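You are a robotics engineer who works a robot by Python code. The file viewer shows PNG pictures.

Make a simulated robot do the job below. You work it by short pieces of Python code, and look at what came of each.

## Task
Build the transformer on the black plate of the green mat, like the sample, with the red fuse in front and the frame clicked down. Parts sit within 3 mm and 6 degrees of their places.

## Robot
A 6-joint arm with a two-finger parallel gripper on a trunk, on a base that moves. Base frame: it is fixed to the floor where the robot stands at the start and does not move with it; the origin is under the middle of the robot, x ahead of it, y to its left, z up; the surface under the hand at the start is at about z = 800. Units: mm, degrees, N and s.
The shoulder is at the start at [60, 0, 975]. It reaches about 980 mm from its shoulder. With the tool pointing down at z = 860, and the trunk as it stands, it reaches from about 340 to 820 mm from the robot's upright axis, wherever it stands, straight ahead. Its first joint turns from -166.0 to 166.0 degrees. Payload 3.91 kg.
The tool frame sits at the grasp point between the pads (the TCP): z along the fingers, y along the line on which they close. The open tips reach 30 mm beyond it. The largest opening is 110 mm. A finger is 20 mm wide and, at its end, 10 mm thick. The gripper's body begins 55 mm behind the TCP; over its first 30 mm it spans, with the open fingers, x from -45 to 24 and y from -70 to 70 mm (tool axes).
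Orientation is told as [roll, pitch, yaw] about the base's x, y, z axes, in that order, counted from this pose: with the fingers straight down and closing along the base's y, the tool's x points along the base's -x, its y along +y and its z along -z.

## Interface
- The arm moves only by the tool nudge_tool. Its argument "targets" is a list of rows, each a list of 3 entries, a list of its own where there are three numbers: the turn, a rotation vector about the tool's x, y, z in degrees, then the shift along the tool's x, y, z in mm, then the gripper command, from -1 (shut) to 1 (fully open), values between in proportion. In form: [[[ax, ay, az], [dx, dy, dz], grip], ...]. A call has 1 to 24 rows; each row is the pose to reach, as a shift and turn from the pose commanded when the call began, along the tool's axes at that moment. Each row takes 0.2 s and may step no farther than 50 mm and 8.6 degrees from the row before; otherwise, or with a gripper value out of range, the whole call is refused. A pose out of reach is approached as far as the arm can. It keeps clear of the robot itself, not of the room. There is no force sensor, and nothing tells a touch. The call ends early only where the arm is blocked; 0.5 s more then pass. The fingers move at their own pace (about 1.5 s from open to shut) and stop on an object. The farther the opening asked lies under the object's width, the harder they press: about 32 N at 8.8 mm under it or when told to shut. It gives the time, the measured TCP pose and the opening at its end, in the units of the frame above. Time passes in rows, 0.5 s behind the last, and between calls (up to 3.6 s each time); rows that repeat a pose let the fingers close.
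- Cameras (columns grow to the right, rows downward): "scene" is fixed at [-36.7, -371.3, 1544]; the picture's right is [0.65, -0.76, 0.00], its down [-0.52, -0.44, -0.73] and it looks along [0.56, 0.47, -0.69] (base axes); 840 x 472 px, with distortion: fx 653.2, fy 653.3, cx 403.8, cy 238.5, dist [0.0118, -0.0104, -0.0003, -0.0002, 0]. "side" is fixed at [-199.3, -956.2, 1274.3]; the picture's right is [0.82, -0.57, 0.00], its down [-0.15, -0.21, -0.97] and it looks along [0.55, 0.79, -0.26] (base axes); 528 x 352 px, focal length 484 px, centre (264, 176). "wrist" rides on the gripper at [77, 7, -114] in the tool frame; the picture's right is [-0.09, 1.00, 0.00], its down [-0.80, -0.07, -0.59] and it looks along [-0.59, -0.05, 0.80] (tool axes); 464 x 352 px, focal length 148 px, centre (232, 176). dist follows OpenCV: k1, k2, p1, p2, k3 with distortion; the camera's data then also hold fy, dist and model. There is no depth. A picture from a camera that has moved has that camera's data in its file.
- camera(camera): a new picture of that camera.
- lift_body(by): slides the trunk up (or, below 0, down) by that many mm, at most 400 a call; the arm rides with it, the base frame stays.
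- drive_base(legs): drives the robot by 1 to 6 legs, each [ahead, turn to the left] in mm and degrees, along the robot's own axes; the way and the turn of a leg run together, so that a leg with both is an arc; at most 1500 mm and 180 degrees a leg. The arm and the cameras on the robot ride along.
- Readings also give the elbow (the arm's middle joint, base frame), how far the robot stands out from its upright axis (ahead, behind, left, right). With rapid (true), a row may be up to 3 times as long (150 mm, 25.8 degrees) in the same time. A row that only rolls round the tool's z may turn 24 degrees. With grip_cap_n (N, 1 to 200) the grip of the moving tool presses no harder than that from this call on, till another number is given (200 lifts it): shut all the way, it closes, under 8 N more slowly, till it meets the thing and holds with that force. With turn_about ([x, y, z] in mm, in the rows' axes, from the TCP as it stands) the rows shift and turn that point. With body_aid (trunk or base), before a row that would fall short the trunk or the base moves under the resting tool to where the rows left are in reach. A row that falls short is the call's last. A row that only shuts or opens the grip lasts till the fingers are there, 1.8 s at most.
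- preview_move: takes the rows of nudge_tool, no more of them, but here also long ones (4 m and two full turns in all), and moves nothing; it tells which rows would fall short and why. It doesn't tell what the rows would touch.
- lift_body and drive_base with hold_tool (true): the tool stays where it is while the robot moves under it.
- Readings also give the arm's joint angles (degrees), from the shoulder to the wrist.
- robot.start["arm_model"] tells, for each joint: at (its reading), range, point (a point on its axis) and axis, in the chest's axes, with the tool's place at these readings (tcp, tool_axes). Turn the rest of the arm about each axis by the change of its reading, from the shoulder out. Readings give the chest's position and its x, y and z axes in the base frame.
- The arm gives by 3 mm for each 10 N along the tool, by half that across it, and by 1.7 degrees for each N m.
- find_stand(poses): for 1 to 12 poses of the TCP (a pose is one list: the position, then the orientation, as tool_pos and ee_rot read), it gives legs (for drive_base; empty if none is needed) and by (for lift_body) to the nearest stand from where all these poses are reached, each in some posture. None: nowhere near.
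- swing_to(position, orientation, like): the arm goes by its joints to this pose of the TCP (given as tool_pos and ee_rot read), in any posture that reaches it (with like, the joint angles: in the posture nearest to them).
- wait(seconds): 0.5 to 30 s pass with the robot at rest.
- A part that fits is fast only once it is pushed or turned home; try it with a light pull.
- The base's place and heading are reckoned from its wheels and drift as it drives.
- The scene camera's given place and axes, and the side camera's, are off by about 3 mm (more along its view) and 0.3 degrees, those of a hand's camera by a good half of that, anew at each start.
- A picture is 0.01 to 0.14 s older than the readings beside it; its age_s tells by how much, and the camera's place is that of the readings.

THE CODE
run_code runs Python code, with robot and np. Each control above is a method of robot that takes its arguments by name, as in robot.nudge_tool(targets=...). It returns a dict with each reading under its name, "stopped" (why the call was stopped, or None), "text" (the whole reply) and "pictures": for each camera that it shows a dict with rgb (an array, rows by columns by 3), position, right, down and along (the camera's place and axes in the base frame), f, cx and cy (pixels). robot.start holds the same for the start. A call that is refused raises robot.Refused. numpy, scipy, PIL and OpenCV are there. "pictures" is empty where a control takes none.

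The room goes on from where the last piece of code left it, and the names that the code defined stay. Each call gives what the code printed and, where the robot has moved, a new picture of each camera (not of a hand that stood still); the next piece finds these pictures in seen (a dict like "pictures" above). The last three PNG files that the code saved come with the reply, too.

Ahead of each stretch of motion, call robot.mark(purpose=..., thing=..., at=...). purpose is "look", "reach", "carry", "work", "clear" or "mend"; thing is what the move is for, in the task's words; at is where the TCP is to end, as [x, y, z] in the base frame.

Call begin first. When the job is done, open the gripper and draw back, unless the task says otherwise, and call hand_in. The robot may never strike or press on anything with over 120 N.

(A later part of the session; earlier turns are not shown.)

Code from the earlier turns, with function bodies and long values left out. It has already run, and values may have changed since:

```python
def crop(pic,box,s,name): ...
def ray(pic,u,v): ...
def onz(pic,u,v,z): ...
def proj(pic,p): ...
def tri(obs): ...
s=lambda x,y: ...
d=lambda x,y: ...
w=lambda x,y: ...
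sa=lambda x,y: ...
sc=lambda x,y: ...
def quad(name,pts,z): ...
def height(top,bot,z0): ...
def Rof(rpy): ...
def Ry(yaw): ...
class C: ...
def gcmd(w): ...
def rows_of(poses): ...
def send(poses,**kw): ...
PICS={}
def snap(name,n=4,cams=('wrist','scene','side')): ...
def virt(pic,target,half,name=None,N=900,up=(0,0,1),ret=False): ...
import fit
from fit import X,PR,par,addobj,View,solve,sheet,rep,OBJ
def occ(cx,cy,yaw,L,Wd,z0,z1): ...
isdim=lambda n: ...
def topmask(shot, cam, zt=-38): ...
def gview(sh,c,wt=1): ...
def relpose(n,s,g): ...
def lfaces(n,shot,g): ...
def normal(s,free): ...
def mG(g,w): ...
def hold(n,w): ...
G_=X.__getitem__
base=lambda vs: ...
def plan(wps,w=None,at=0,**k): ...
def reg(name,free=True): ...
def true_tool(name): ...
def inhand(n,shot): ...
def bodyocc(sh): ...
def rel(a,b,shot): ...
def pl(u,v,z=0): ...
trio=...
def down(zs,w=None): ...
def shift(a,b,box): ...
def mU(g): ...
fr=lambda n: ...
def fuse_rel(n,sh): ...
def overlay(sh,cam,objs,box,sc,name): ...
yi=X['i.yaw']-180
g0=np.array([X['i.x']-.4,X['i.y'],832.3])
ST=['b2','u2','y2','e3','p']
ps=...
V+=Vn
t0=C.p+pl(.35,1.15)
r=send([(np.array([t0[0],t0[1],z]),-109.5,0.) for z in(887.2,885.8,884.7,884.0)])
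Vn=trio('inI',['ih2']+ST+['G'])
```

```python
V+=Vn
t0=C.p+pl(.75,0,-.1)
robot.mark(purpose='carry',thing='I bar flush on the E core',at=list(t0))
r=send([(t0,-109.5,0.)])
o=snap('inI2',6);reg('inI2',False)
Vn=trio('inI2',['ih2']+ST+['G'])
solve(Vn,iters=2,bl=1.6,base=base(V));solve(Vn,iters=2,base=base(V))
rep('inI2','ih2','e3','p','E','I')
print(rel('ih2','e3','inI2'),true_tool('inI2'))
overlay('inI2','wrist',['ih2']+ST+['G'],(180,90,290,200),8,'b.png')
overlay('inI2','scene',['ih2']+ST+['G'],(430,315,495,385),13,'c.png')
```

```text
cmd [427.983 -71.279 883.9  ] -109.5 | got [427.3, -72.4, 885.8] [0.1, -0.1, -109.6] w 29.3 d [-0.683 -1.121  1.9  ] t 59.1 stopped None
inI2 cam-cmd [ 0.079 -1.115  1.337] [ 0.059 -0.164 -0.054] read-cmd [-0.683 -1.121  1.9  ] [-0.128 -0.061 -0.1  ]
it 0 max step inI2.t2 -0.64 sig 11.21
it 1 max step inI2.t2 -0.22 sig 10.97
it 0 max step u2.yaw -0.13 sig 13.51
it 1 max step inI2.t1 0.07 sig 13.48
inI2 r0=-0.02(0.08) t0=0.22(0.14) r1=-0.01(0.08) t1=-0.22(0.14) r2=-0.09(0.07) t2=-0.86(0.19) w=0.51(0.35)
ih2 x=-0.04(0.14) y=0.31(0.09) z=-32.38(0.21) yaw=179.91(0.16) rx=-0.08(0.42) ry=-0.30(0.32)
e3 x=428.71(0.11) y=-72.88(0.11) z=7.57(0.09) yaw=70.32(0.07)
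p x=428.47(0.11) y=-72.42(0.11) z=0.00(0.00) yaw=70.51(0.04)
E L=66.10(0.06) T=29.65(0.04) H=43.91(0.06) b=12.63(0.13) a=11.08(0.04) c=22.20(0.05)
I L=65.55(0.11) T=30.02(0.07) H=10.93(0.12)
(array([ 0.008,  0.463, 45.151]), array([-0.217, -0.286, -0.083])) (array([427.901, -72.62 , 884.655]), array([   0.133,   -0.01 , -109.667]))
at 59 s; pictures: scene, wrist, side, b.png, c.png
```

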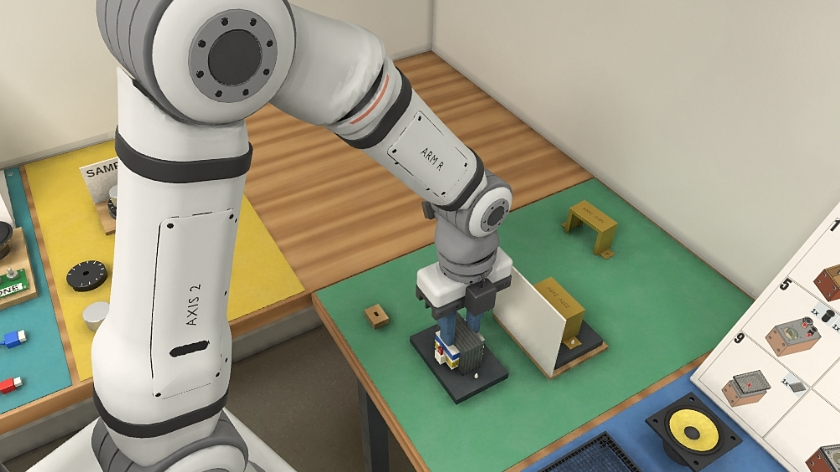

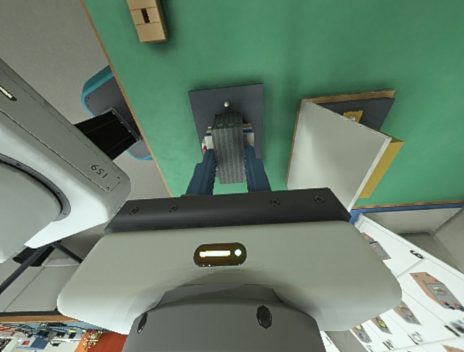

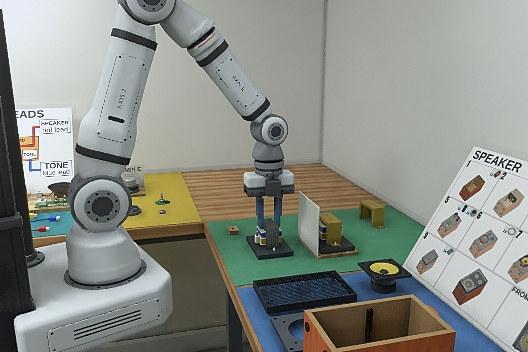

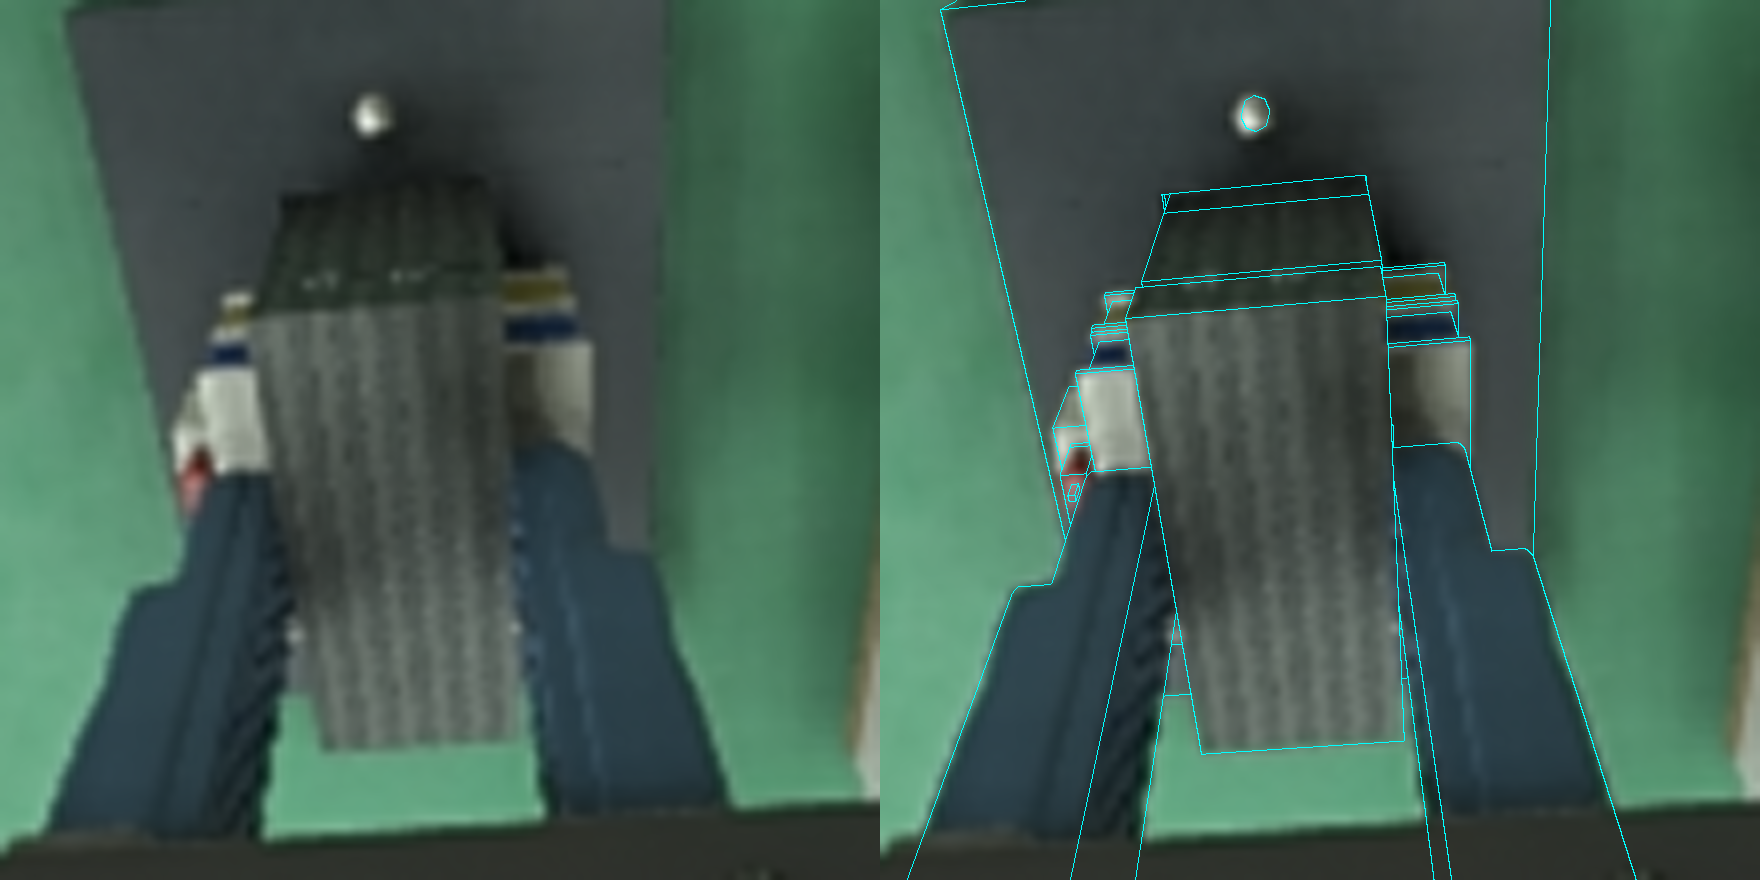

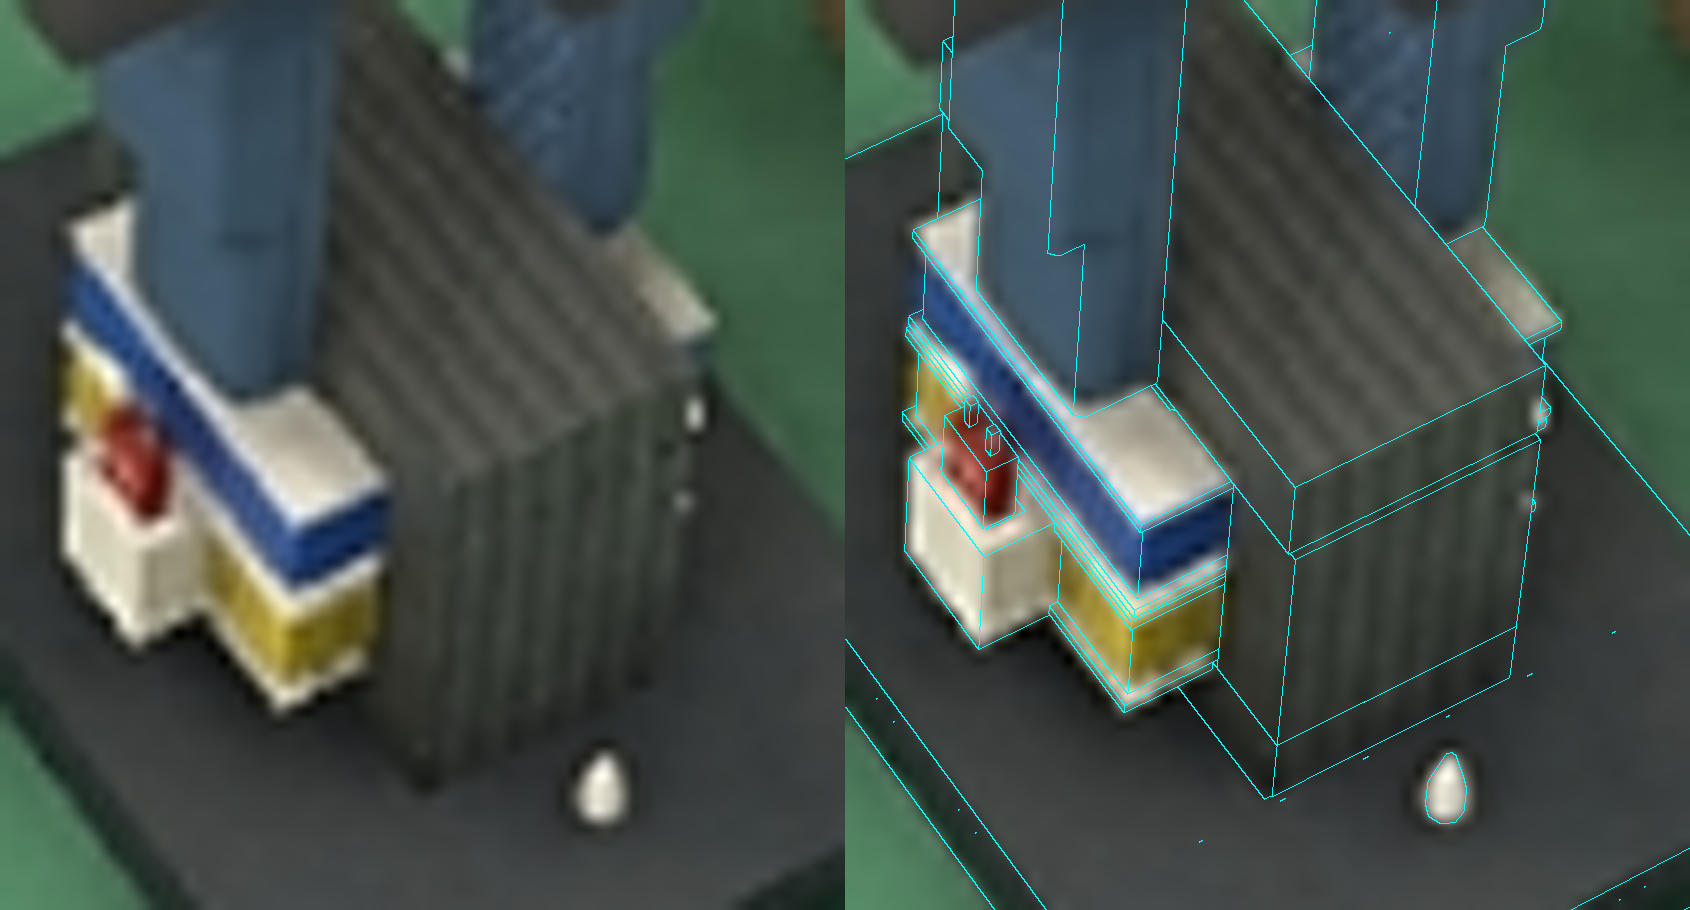

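```python
V+=Vn
Sc=fit.camera('start','scene',G_)
dv=-pl(0,1);pc=np.array([X['p.x'],X['p.y'],0])
for u,v in((593,178),(675,238),(755,298)): q=onz(Sc,u,v,799.6);print(q,(q-pc)@dv)
fc=np.array([X['f.x'],X['f.y'],0]);room=(onz(Sc,675,238,799.6)-fc)@dv;print('frame',fc,X['f.yaw'],room);rep('F')
if room>80:
    robot.mark(purpose='clear',thing='I bar',at=[C.p[0],C.p[1],920])
    r=send(hold(1,52.))
    yf=X['f.yaw']-180
    g0=np.array([X['f.x']-.2,X['f.y'],873.3])
    robot.mark(purpose='reach',thing='frame',at=list(g0))
    ps=plan([((C.p[0],C.p[1],992),-109.4),((g0[0]-110,g0[1]+6,995),-106),((g0[0],g0[1],950),yf),(g0,yf)],v=45,blend=45,acc=.22)
    print(np.array([[*p,y,w] for p,y,w in ps]).round(0))
    t=robot.preview_move(targets=rows_of(ps))['text'];print(t)
    r=send(ps)
    o=snap('atF',6);reg('atF')
    addobj('i2','I',X['e3.x']-.4,X['e3.y']+.15,51.8,70.25,sz=.5,sxy=.6,syaw=.7)
    ST=['i2','b2','u2','y2','e3','p']
    Vn=[View('atF','wrist',['f','G']),View('atF','scene',['f','G'],hide=[bodyocc('atF')]),View('atF','side',['f','G'],hide=[bodyocc('atF')],wt=.6),View('atF','scene',ST),View('atF','side',ST,wt=.6)]
    solve(Vn,iters=2,bl=1.6,base=base(V));solve(Vn,iters=3,base=base(V))
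    rep('atF','f','i2','F');sheet(Vn,'a.png',3,560)
    print(inhand('f','atF'),rel('i2','p','atF'),rel('e3','p','atF'),true_tool('atF'))
    overlay('atF','wrist',['f','G'],(180,90,290,200),8,'b.png')
```

```text
[916.973 -16.272 799.6  ] 441.77255042666013
[ 859.005 -199.001  799.6  ] 448.10037634994484
[ 809.525 -346.344  799.6  ] 450.6227833822102
frame [761.557 -90.06    0.   ] 75.8752958228176 128.21422955718987
F L=70.77(0.17) W=35.15(0.12) H=53.08(0.16) p=8.00(0.15) q=6.77(0.25) fl=15.22(0.12) fw=20.68(0.20) s=42.95(0.66)
cmd [427.983 -71.279 883.9  ] -109.5 | got [427.4, -72.5, 885.7] [0.1, -0.1, -109.6] w 52.3 d [-0.583 -1.221  1.8  ] t 59.9 stopped None
[[ 428.  -71.  894. -109.   52.]
 [ 428.  -71.  913. -109.   52.]
 [ 428.  -71.  942. -109.   52.]
 [ 437.  -72.  979. -109.   52.]
 [ 477.  -74.  993. -109.   52.]
 [ 521.  -77.  993. -108.   52.]
 [ 565.  -79.  994. -107.   52.]
 [ 608.  -82.  994. -107.   52.]
 [ 652.  -84.  990. -106.   52.]
 [ 694.  -86.  978. -105.   52.]
 [ 734.  -89.  960. -105.   52.]
 [ 758.  -90.  931. -104.   52.]
 [ 761.  -90.  902. -104.   52.]
 [ 761.  -90.  883. -104.   52.]
 [ 761.  -90.  873. -104.   52.]]
every row is in reach
cmd [761.357 -90.06  873.3  ] -104.12 | got [761.5, -88.9, 872.8] [-0.1, -0.3, -104.2] w 52.3 d [ 0.143  1.16  -0.5  ] t 63.3 stopped None
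atF cam-cmd [ 1.73  -1.427  1.641] [-0.043 -0.032 -0.07 ] read-cmd [ 0.143  1.16  -0.5  ] [-0.266  0.17  -0.076]
it 0 max step atF.w 0.69 sig 11.24
it 1 max step atF.t0 -0.11 sig 10.98
it 0 max step F.s 0.19 sig 13.03
it 1 max step F.s 0.06 sig 13.0
it 2 max step E.b 0.03 sig 12.99
atF r0=-0.08(0.09) t0=-0.51(0.18) r1=0.06(0.09) t1=-0.09(0.19) r2=0.01(0.08) t2=0.65(0.23) w=0.71(0.34)
f x=761.61(0.16) y=-90.03(0.18) z=0.00(0.00) yaw=75.81(0.09)
i2 x=428.37(0.24) y=-72.05(0.26) z=51.72(0.34) yaw=70.20(0.25)
F L=70.77(0.12) W=34.97(0.09) H=53.06(0.13) p=7.93(0.13) q=6.80(0.23) fl=15.23(0.11) fw=20.68(0.18) s=43.49(0.21)
(array([ -0.513,   0.052, -74.749]), array([ -0.057,  -0.202, 179.966])) (array([ 0.332,  0.233, 51.722]), array([ 0.   ,  0.   , -0.306])) (array([-0.362, -0.38 ,  7.58 ]), array([ 0.   ,  0.   , -0.191])) (array([761.572, -90.274, 874.262]), array([  -0.057,   -0.202, -104.159]))
at 63 s; pictures: scene, wrist, side, a.png, b.png
```

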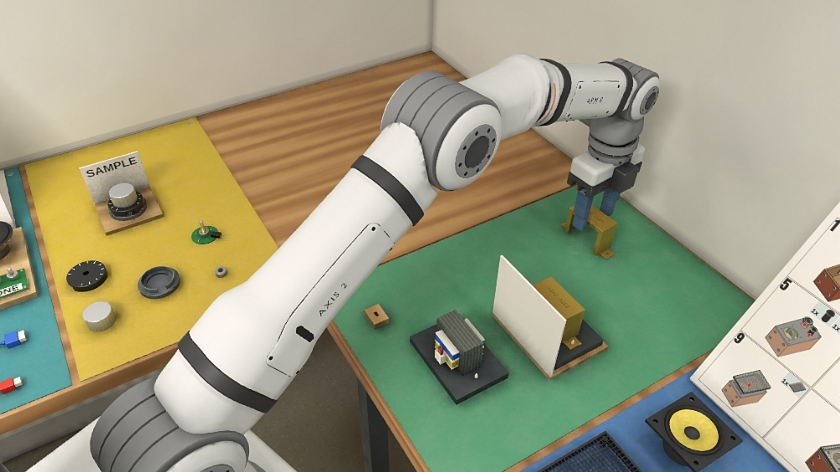

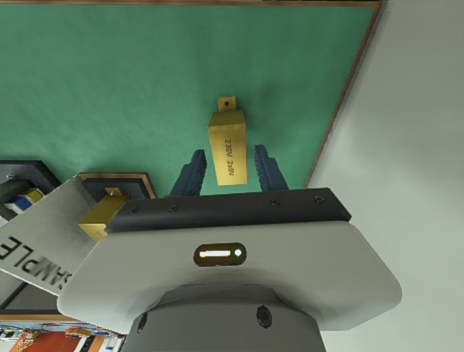

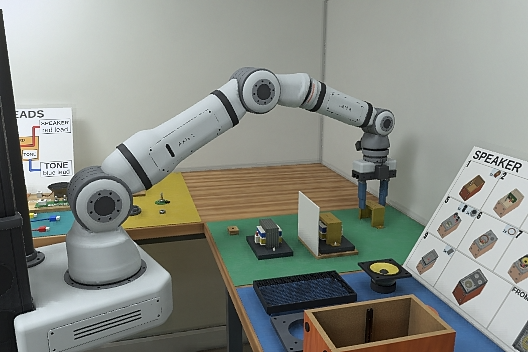

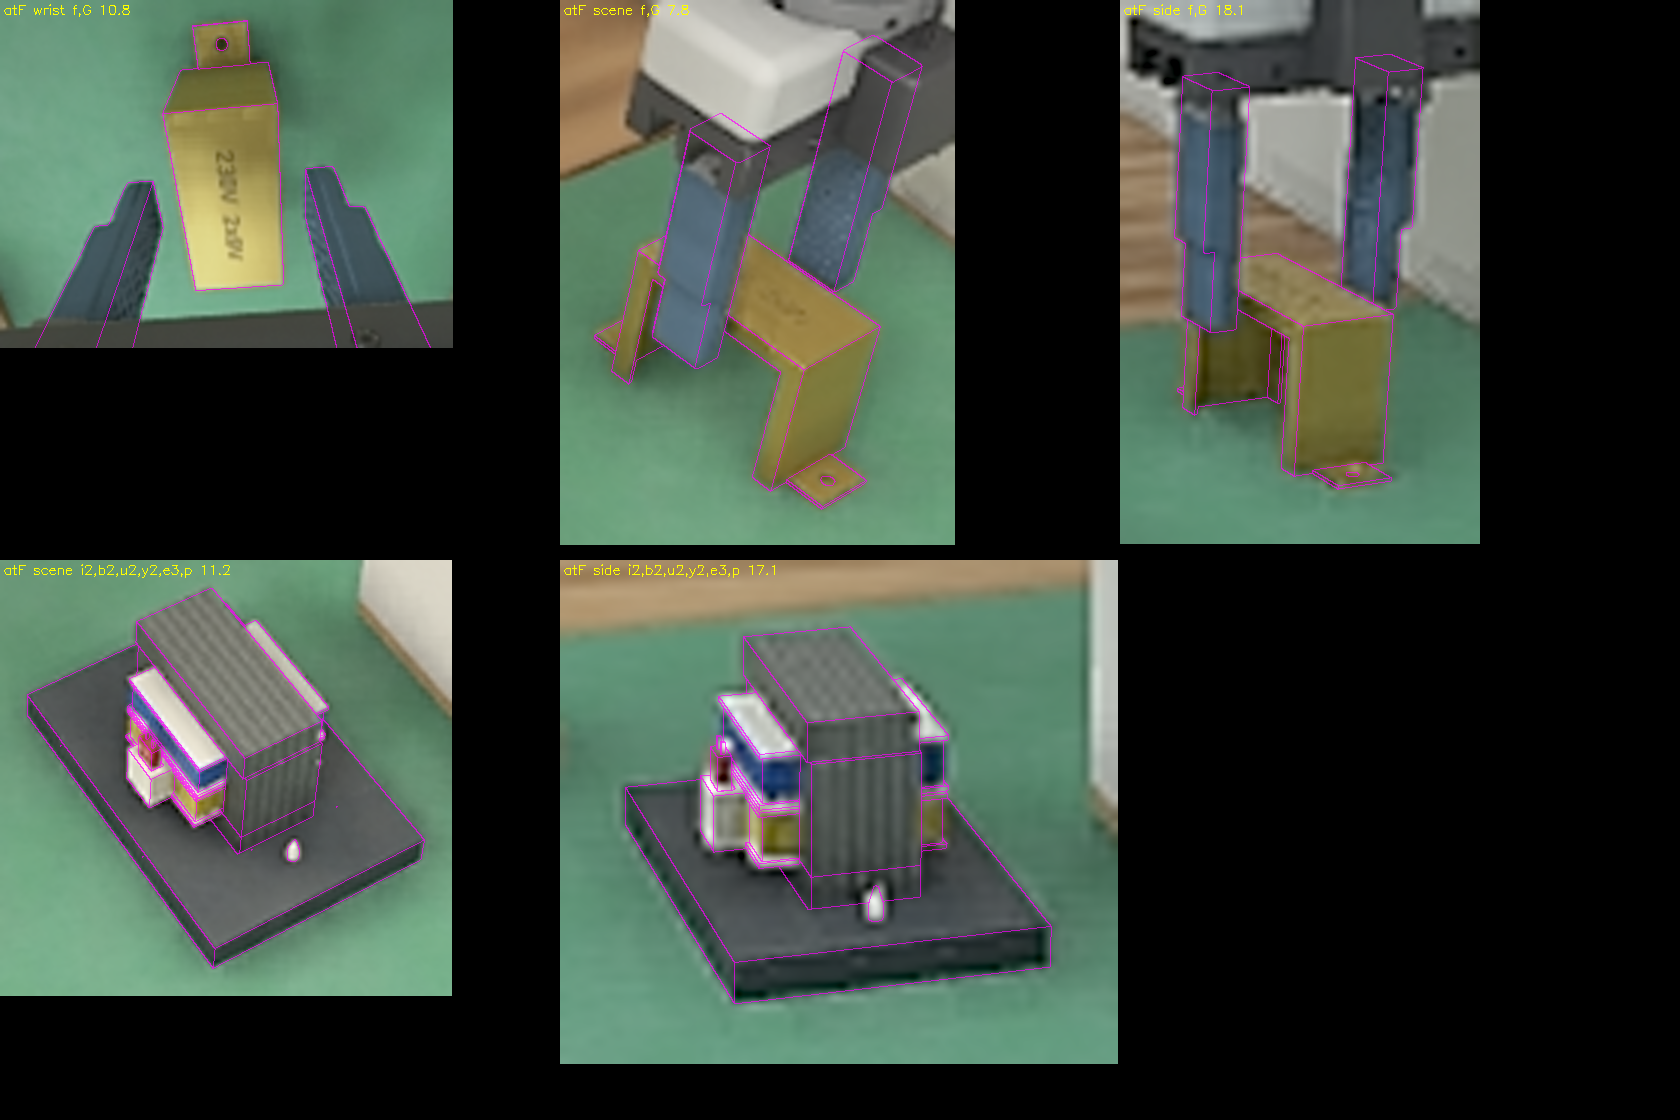

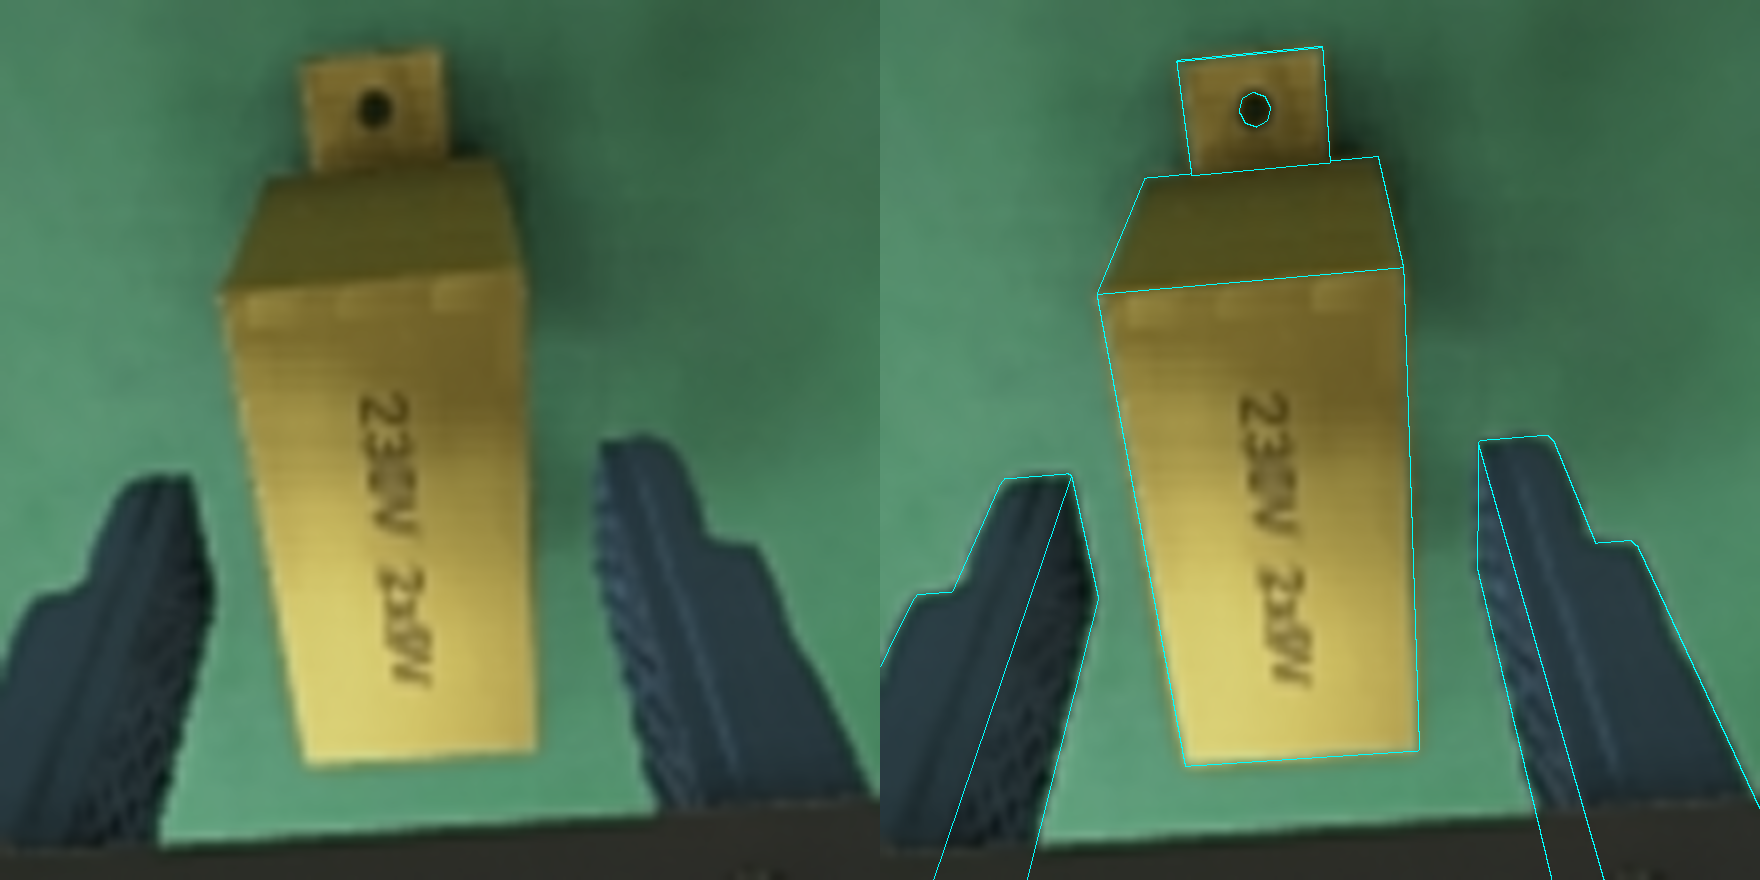

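```python
V+=Vn
robot.mark(purpose='reach',thing='frame',at=list(C.p))
r=send(hold(1,0.))
if 31<r['gripper_width']<38:
    t0=np.array([427.7,-72.3,942.5])
    robot.mark(purpose='carry',thing='frame over the core',at=list(t0))
    ps=plan([((C.p[0],C.p[1],950),-104.2),((C.p[0]-110,C.p[1]+6,1028),-106),((t0[0],t0[1],1030),-109.3),(t0,-109.55)],v=42,blend=42,acc=.2)
    print(np.array([[*p,y] for p,y,w in ps]).round(0))
    print(robot.preview_move(targets=rows_of(ps))['text'])
    r=send(ps)
    o=snap('preF',6);reg('preF')
    addobj('fh','F',-.5,0,-74.75,180,held=True,sz=.6,tilt=.7,sxy=.7,syaw=.6)
    Vn=trio('preF',['fh']+ST+['G'])
    solve(Vn,iters=3,bl=1.6,base=base(V));solve(Vn,iters=3,base=base(V))
    rep('preF','fh','i2','p');sheet(Vn,'a.png',3,620)
    print(rel('fh','p','preF'),rel('fh','i2','preF'),rel('i2','p','preF'),true_tool('preF'))
    overlay('preF','wrist',['fh']+ST+['G'],(185,75,275,195),9,'b.png')
```

```text
cmd [761.357 -90.06  873.3  ] -104.12 | got [760.5, -90.3, 873.1] [-0.1, -0.3, -104.2] w 34.5 d [-0.857 -0.24  -0.2  ] t 64.7 stopped None
[[ 761.  -90.  882. -104.]
 [ 761.  -90.  898. -104.]
 [ 760.  -90.  923. -104.]
 [ 748.  -89.  954. -104.]
 [ 717.  -88.  981. -105.]
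 [ 684.  -86. 1005. -105.]
 [ 646.  -84. 1023. -106.]
 [ 605.  -82. 1028. -107.]
 [ 564.  -79. 1029. -107.]
 [ 522.  -77. 1029. -108.]
 [ 481.  -75. 1030. -109.]
 [ 441.  -73. 1022. -109.]
 [ 428.  -72.  992. -109.]
 [ 428.  -72.  967. -109.]
 [ 428.  -72.  951. -110.]
 [ 428.  -72.  942. -110.]]
every row is in reach
cmd [427.7 -72.3 942.5] -109.55 | got [428.7, -73.1, 942.1] [0.1, 0.0, -109.6] w 34.5 d [ 1.  -0.8 -0.4] t 68.3 stopped None
preF cam-cmd [ 0.827 -0.223 -0.497] [ 0.092 -0.153 -0.014] read-cmd [ 1.  -0.8 -0.4] [-0.034 -0.094 -0.05 ]
it 0 max step fh.ry -0.73 sig 10.52
it 1 max step preF.t0 -0.17 sig 10.32
it 2 max step preF.t0 -0.1 sig 10.26
it 0 max step fh.x 0.1 sig 12.64
it 1 max step fh.x 0.05 sig 12.64
it 2 max step fh.ry 0.03 sig 12.64
preF r0=-0.08(0.07) t0=-0.58(0.17) r1=0.12(0.07) t1=-0.41(0.16) r2=-0.00(0.08) t2=0.15(0.24) w=0.24(0.34)
fh x=-0.16(0.13) y=0.24(0.11) z=-74.36(0.22) yaw=180.12(0.11) rx=-0.37(0.12) ry=-0.43(0.16)
i2 x=428.35(0.20) y=-72.00(0.23) z=51.79(0.28) yaw=70.20(0.20)
p x=428.51(0.10) y=-72.42(0.10) z=0.00(0.00) yaw=70.51(0.03)
(array([-0.781,  0.203, 68.44 ]), array([-0.354, -0.369,  0.04 ])) (array([-1.121, -0.092, 16.648]), array([-0.354, -0.369,  0.355])) (array([ 0.341,  0.289, 51.791]), array([ 0.   ,  0.   , -0.315])) (array([427.824, -73.081, 942.287]), array([  -0.013,   -0.064, -109.572]))
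at 68 s; pictures: scene, wrist, side, a.png, b.png
```

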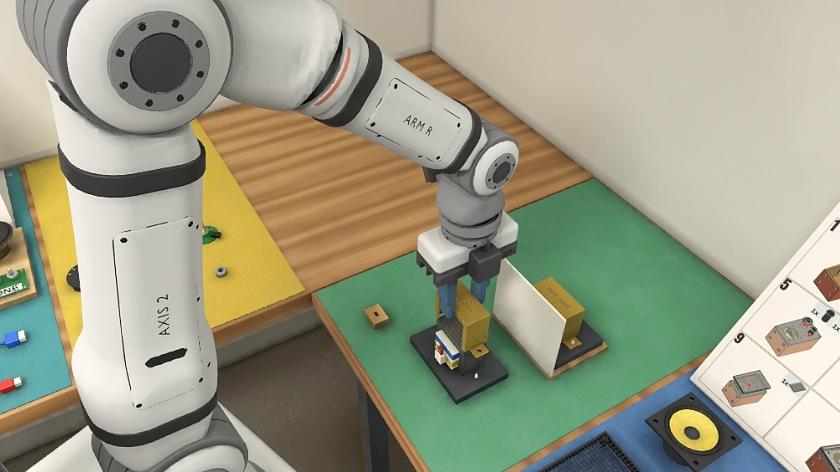

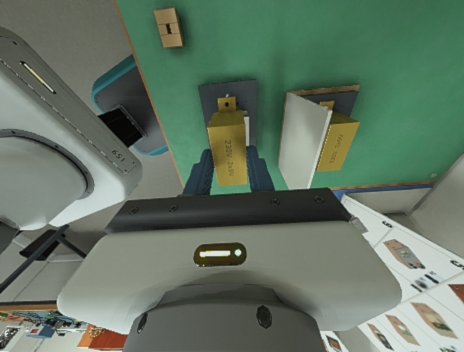

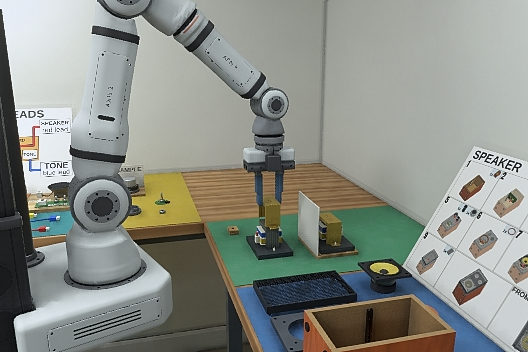

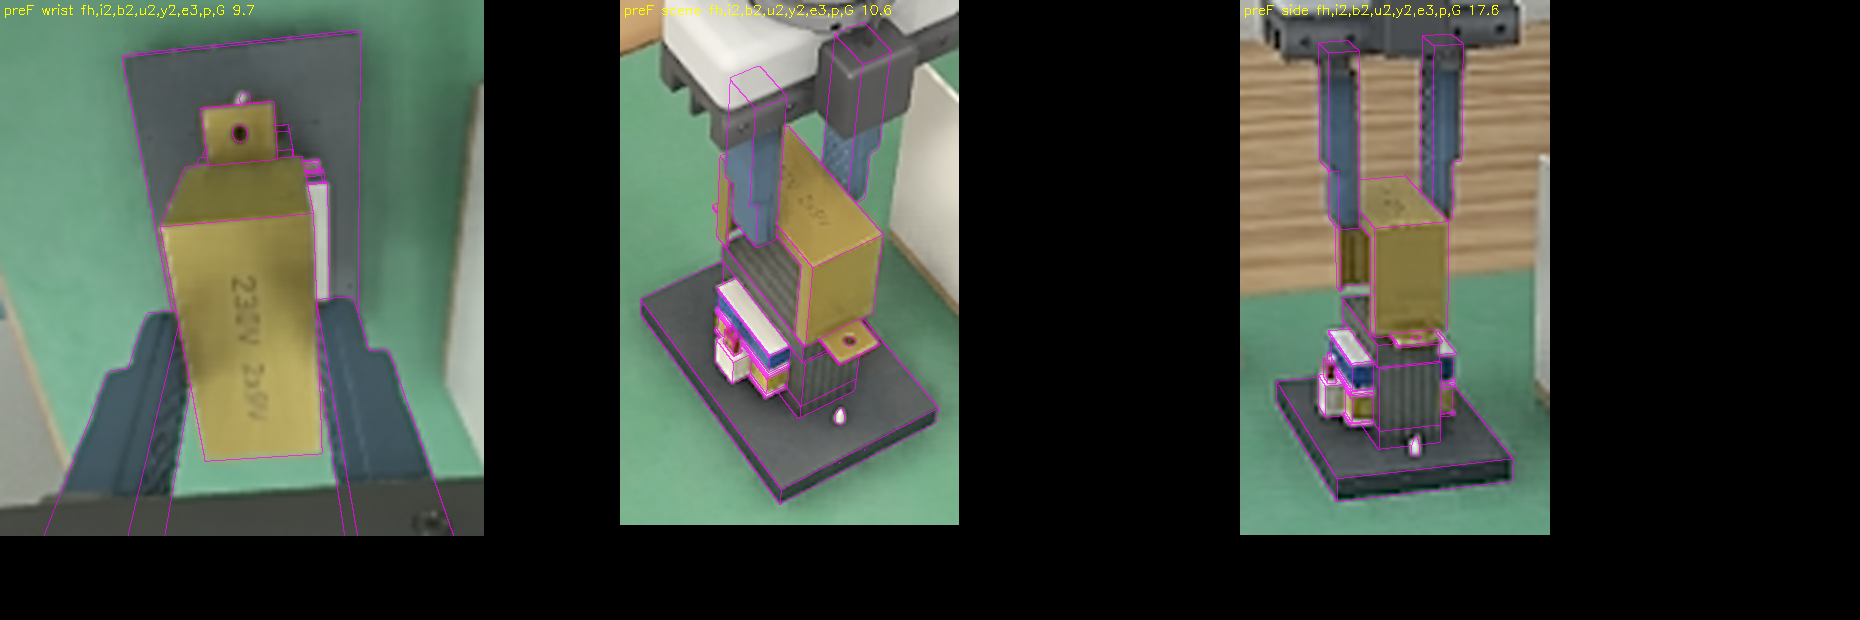

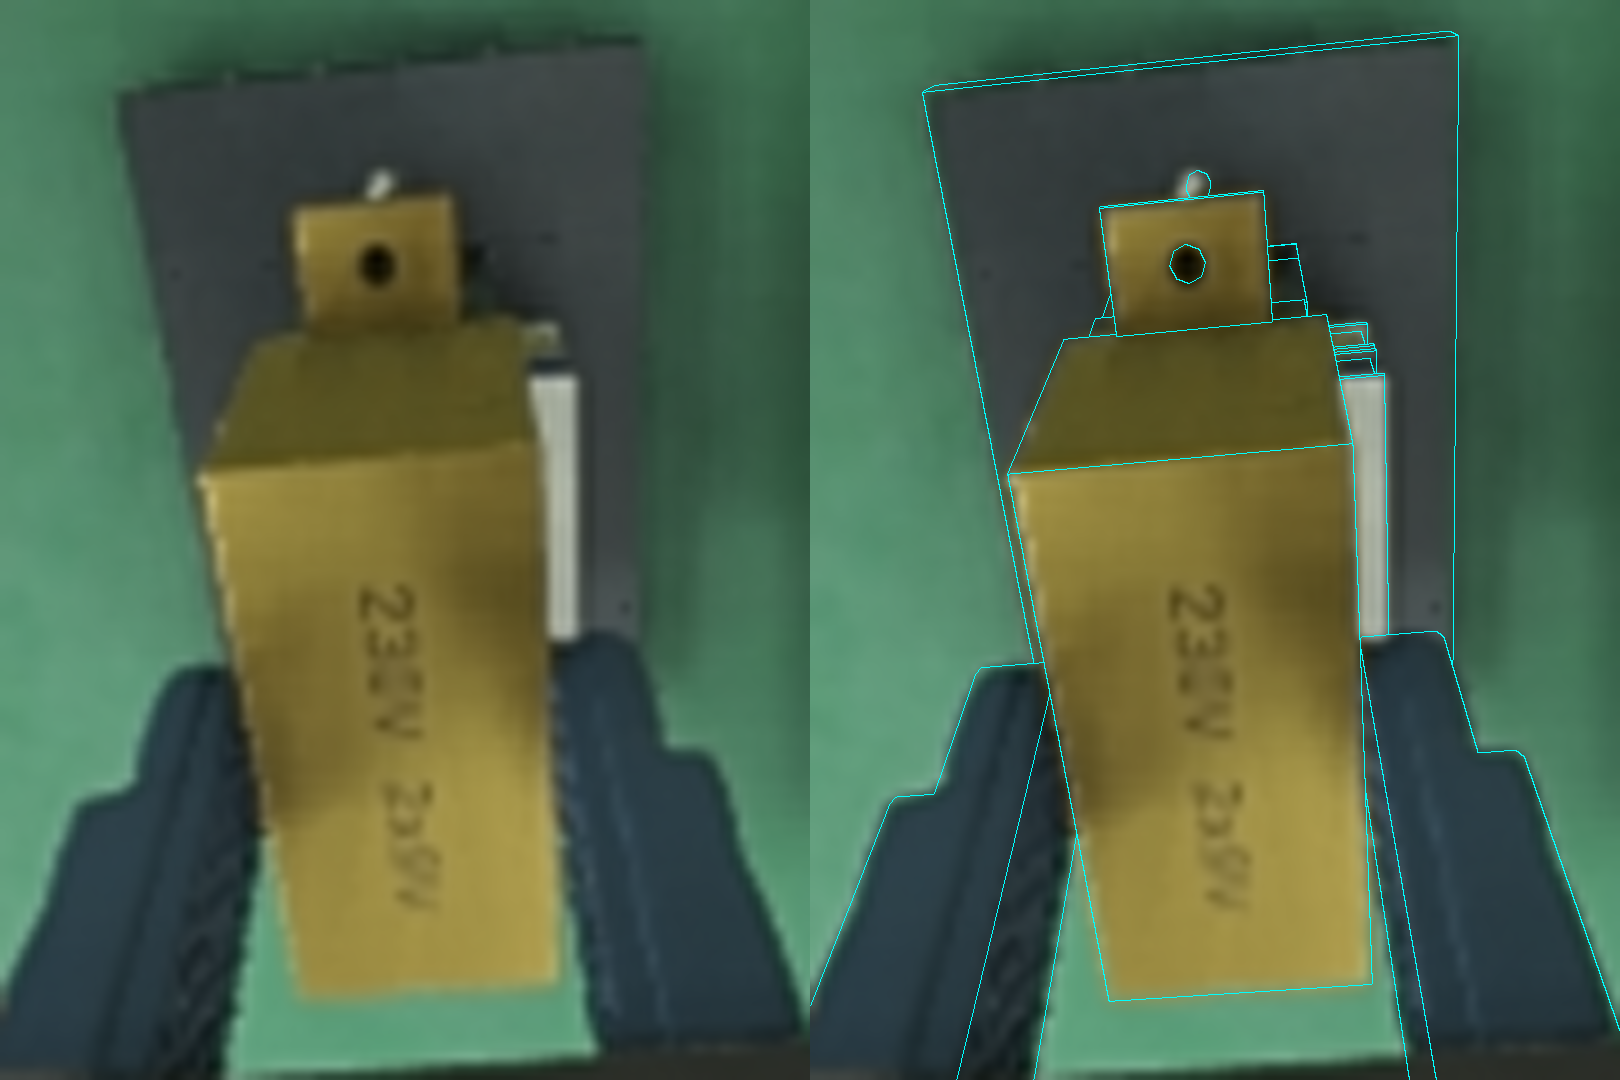

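```python
V+=Vn
t0=C.p+pl(.8,-.1)
robot.mark(purpose='carry',thing='frame down over the core onto the pins',at=[t0[0],t0[1],896])
r=send([(np.array([t0[0],t0[1],z]),-109.65,0.) for z in(940.5,938.3,936.3,934.3,932.3)])
o=snap('midF',4,('wrist','scene'));reg('midF',False)
sh,cc=shift(PICS['preF']['wrist'],o['wrist'],(219,99,234,110));print(sh,cc)
sh2,cc=shift(PICS['preF']['wrist'],o['wrist'],(214,160,250,190));print(sh2,cc)
Vt=[View('midF','wrist',['fh']+ST+['G']),View('midF','scene',['fh']+ST+['G'],hide=[bodyocc('midF')])]
solve(Vt,lambda n:n.startswith('midF.'),4,1.3,verbose=False);pt=true_tool('midF')[0];print(pt,pt-C.p,rel('fh','p','midF'))
if pt[2]-C.p[2]<1.3 and np.abs(sh).max()<.4 and np.abs(sh2).max()<.4:
    r=send(down([929,925,921,916,910,904,899,896]))
    o=snap('lowF',6);reg('lowF',False)
    addobj('fh2','F',X['fh.x'],X['fh.y'],X['fh.z'],180.1,held=True,sz=.6,tilt=.7,sxy=.6,syaw=.5)
    Vn=trio('lowF',['fh2']+ST+['G'])
    solve(Vn,iters=3,bl=1.6,base=base(V));solve(Vn,iters=2,base=base(V))
    rep('lowF','fh2','i2');sheet(Vn,'a.png',3,620)
    print(rel('fh2','p','lowF'),true_tool('lowF'))
    overlay('lowF','wrist',['fh2']+ST+['G'],(185,75,275,195),9,'b.png')
else:
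    sheet(Vt,'a.png',2,800)
```

```text
cmd [428.061 -71.579 932.3  ] -109.65 | got [428.3, -72.2, 931.6] [0.1, 0.0, -109.6] w 34.5 d [ 0.239 -0.621 -0.7  ] t 69.5 stopped None
midF cam-cmd [ 1.356 -0.617  0.652] [ 0.253 -0.251  0.08 ] read-cmd [ 0.239 -0.621 -0.7  ] [-0.034 -0.094  0.05 ]
[0.056 0.02 ] 0.9962110705646533
[-0.023 -0.013] 0.997961494177557
[428.155 -72.653 932.066] [ 0.094 -1.074 -0.234] (array([-0.087, -0.096, 58.22 ]), array([-0.455, -0.508,  0.005]))
cmd [428.061 -71.579 896.   ] -109.65 | got [428.7, -72.2, 896.1] [0.1, 0.0, -109.5] w 34.5 d [ 0.639 -0.621  0.1  ] t 71.5 stopped None
lowF cam-cmd [ 1.611 -0.556  0.665] [-0.009 -0.262  0.107] read-cmd [ 0.639 -0.621  0.1  ] [-0.034 -0.094  0.15 ]
it 0 max step lowF.t0 -0.67 sig 11.63
it 1 max step lowF.t0 -0.33 sig 11.1
it 2 max step lowF.t0 -0.16 sig 10.98
it 0 max step lowF.t2 -0.12 sig 13.26
it 1 max step lowF.t2 -0.05 sig 13.26
lowF r0=-0.04(0.08) t0=-1.14(0.14) r1=0.06(0.08) t1=-0.04(0.14) r2=-0.04(0.08) t2=-0.51(0.19) w=0.26(0.34)
fh2 x=-0.05(0.11) y=0.27(0.10) z=-74.43(0.19) yaw=180.10(0.11) rx=-0.37(0.13) ry=-0.35(0.15)
i2 x=428.43(0.18) y=-71.97(0.22) z=51.73(0.24) yaw=70.20(0.18)
(array([ 0.06 ,  0.095, 21.942]), array([-0.499, -0.334,  0.023])) (array([428.048, -72.21 , 895.871]), array([   0.133,   -0.019, -109.564]))
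at 72 s; pictures: scene, wrist, side, a.png, b.png
```

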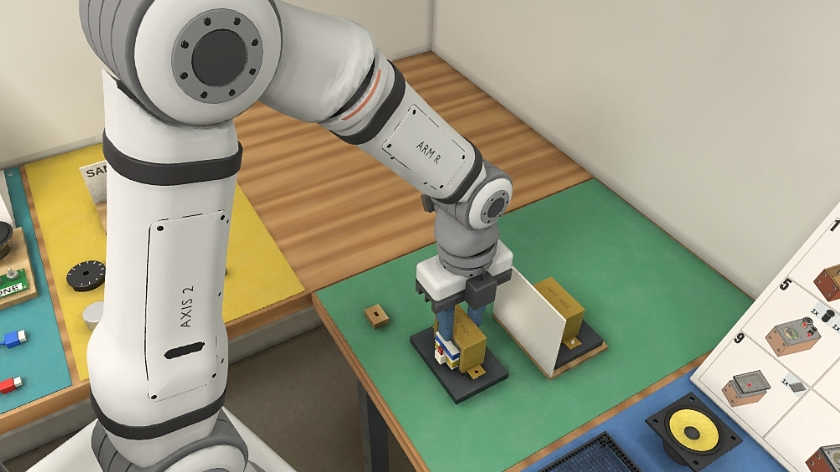

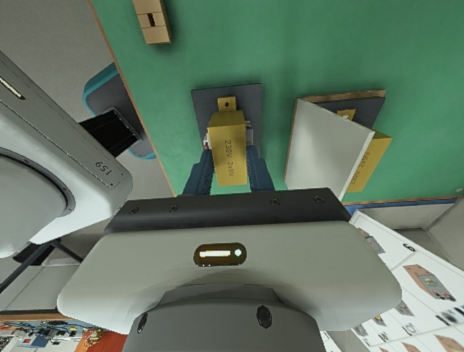

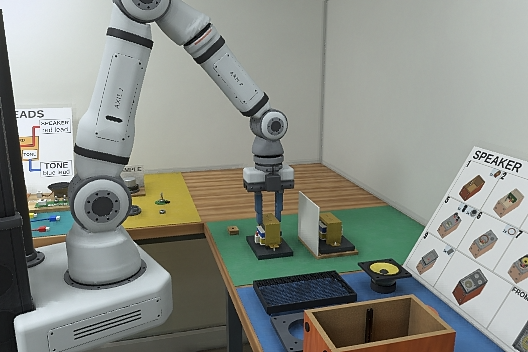

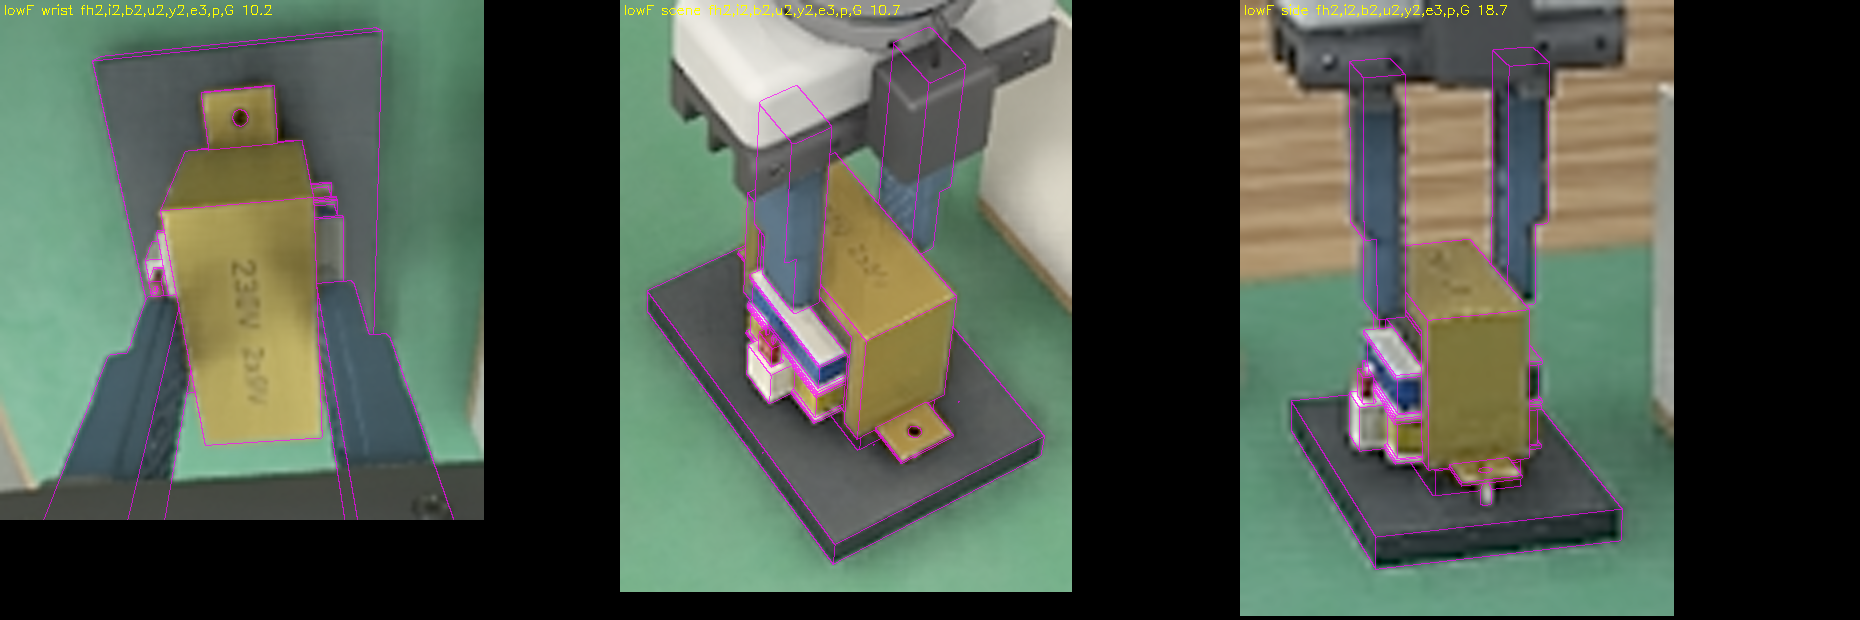

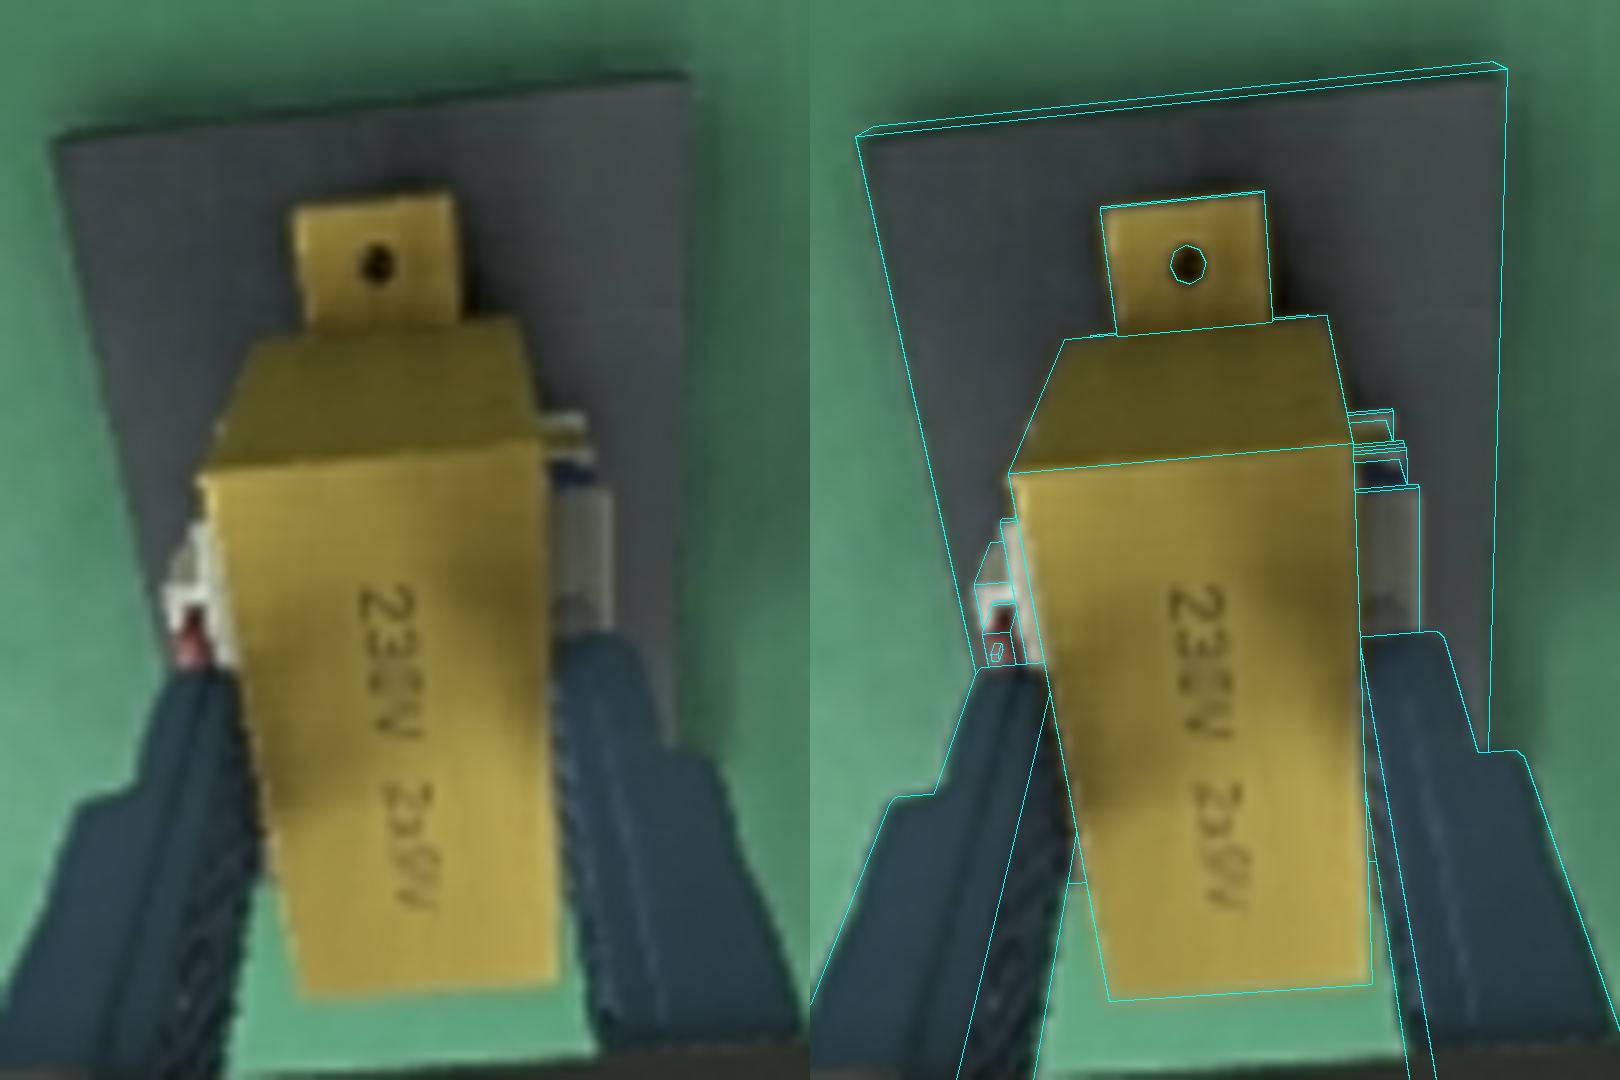

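```python
V+=Vn
robot.mark(purpose='work',thing='frame, pressed down until it clicks',at=[C.p[0],C.p[1],885.5])
r=send(down([894,891.5,889,886.5,884,882,880]))
o=snap('pressF',6);reg('pressF',False)
def fitF(sh,n,prev):
    addobj(n,'F',X[prev+'.x'],X[prev+'.y'],X[prev+'.z'],180.1,held=True,sz=1.5,tilt=1,sxy=.8,syaw=.5)
    Vn=trio(sh,[n]+ST+['G'])
    fr=lambda k:k.split('.')[0] in(sh,n)
    solve(Vn,fr,4,1.8,verbose=False);solve(Vn,fr,4,verbose=False)
    rep(sh,n);sheet(Vn,'a.png',3,620)
    pt=true_tool(sh)[0];print(rel(n,'p',sh),true_tool(sh),'hand-cmd',pt-C.p)
    overlay(sh,'wrist',[n]+ST+['G'],(185,75,275,195),9,'b.png')
    return Vn
Vn=fitF('pressF','fh3','fh2')
crop(o['scene'],(425,300,595,400),9,'c.png')
```

```text
cmd [428.061 -71.579 880.   ] -109.65 | got [429.5, -73.0, 886.6] [-0.1, -0.1, -109.5] w 34.5 d [ 1.439 -1.421  6.6  ] t 73.1 stopped None
pressF cam-cmd [1.037 0.503 6.451] [0.11  0.151 0.068] read-cmd [ 1.439 -1.421  6.6  ] [-0.061  0.128  0.15 ]
pressF r0=-0.01(0.07) t0=-0.75(0.09) r1=0.04(0.08) t1=-0.36(0.09) r2=-0.07(0.07) t2=-0.63(0.15) w=0.24(0.12)
fh3 x=-0.06(0.10) y=0.29(0.12) z=-74.53(0.16) yaw=180.00(0.11) rx=-0.41(0.14) ry=-0.42(0.13)
(array([ 0.015, -0.06 , 11.867]), array([-0.238, -0.369, -0.124])) (array([428.55 , -72.403, 885.897]), array([  -0.175,   -0.051, -109.613])) hand-cmd [ 0.488 -0.823  5.897]
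at 73 s; pictures: scene, wrist, side, a.png, b.png, c.png
```

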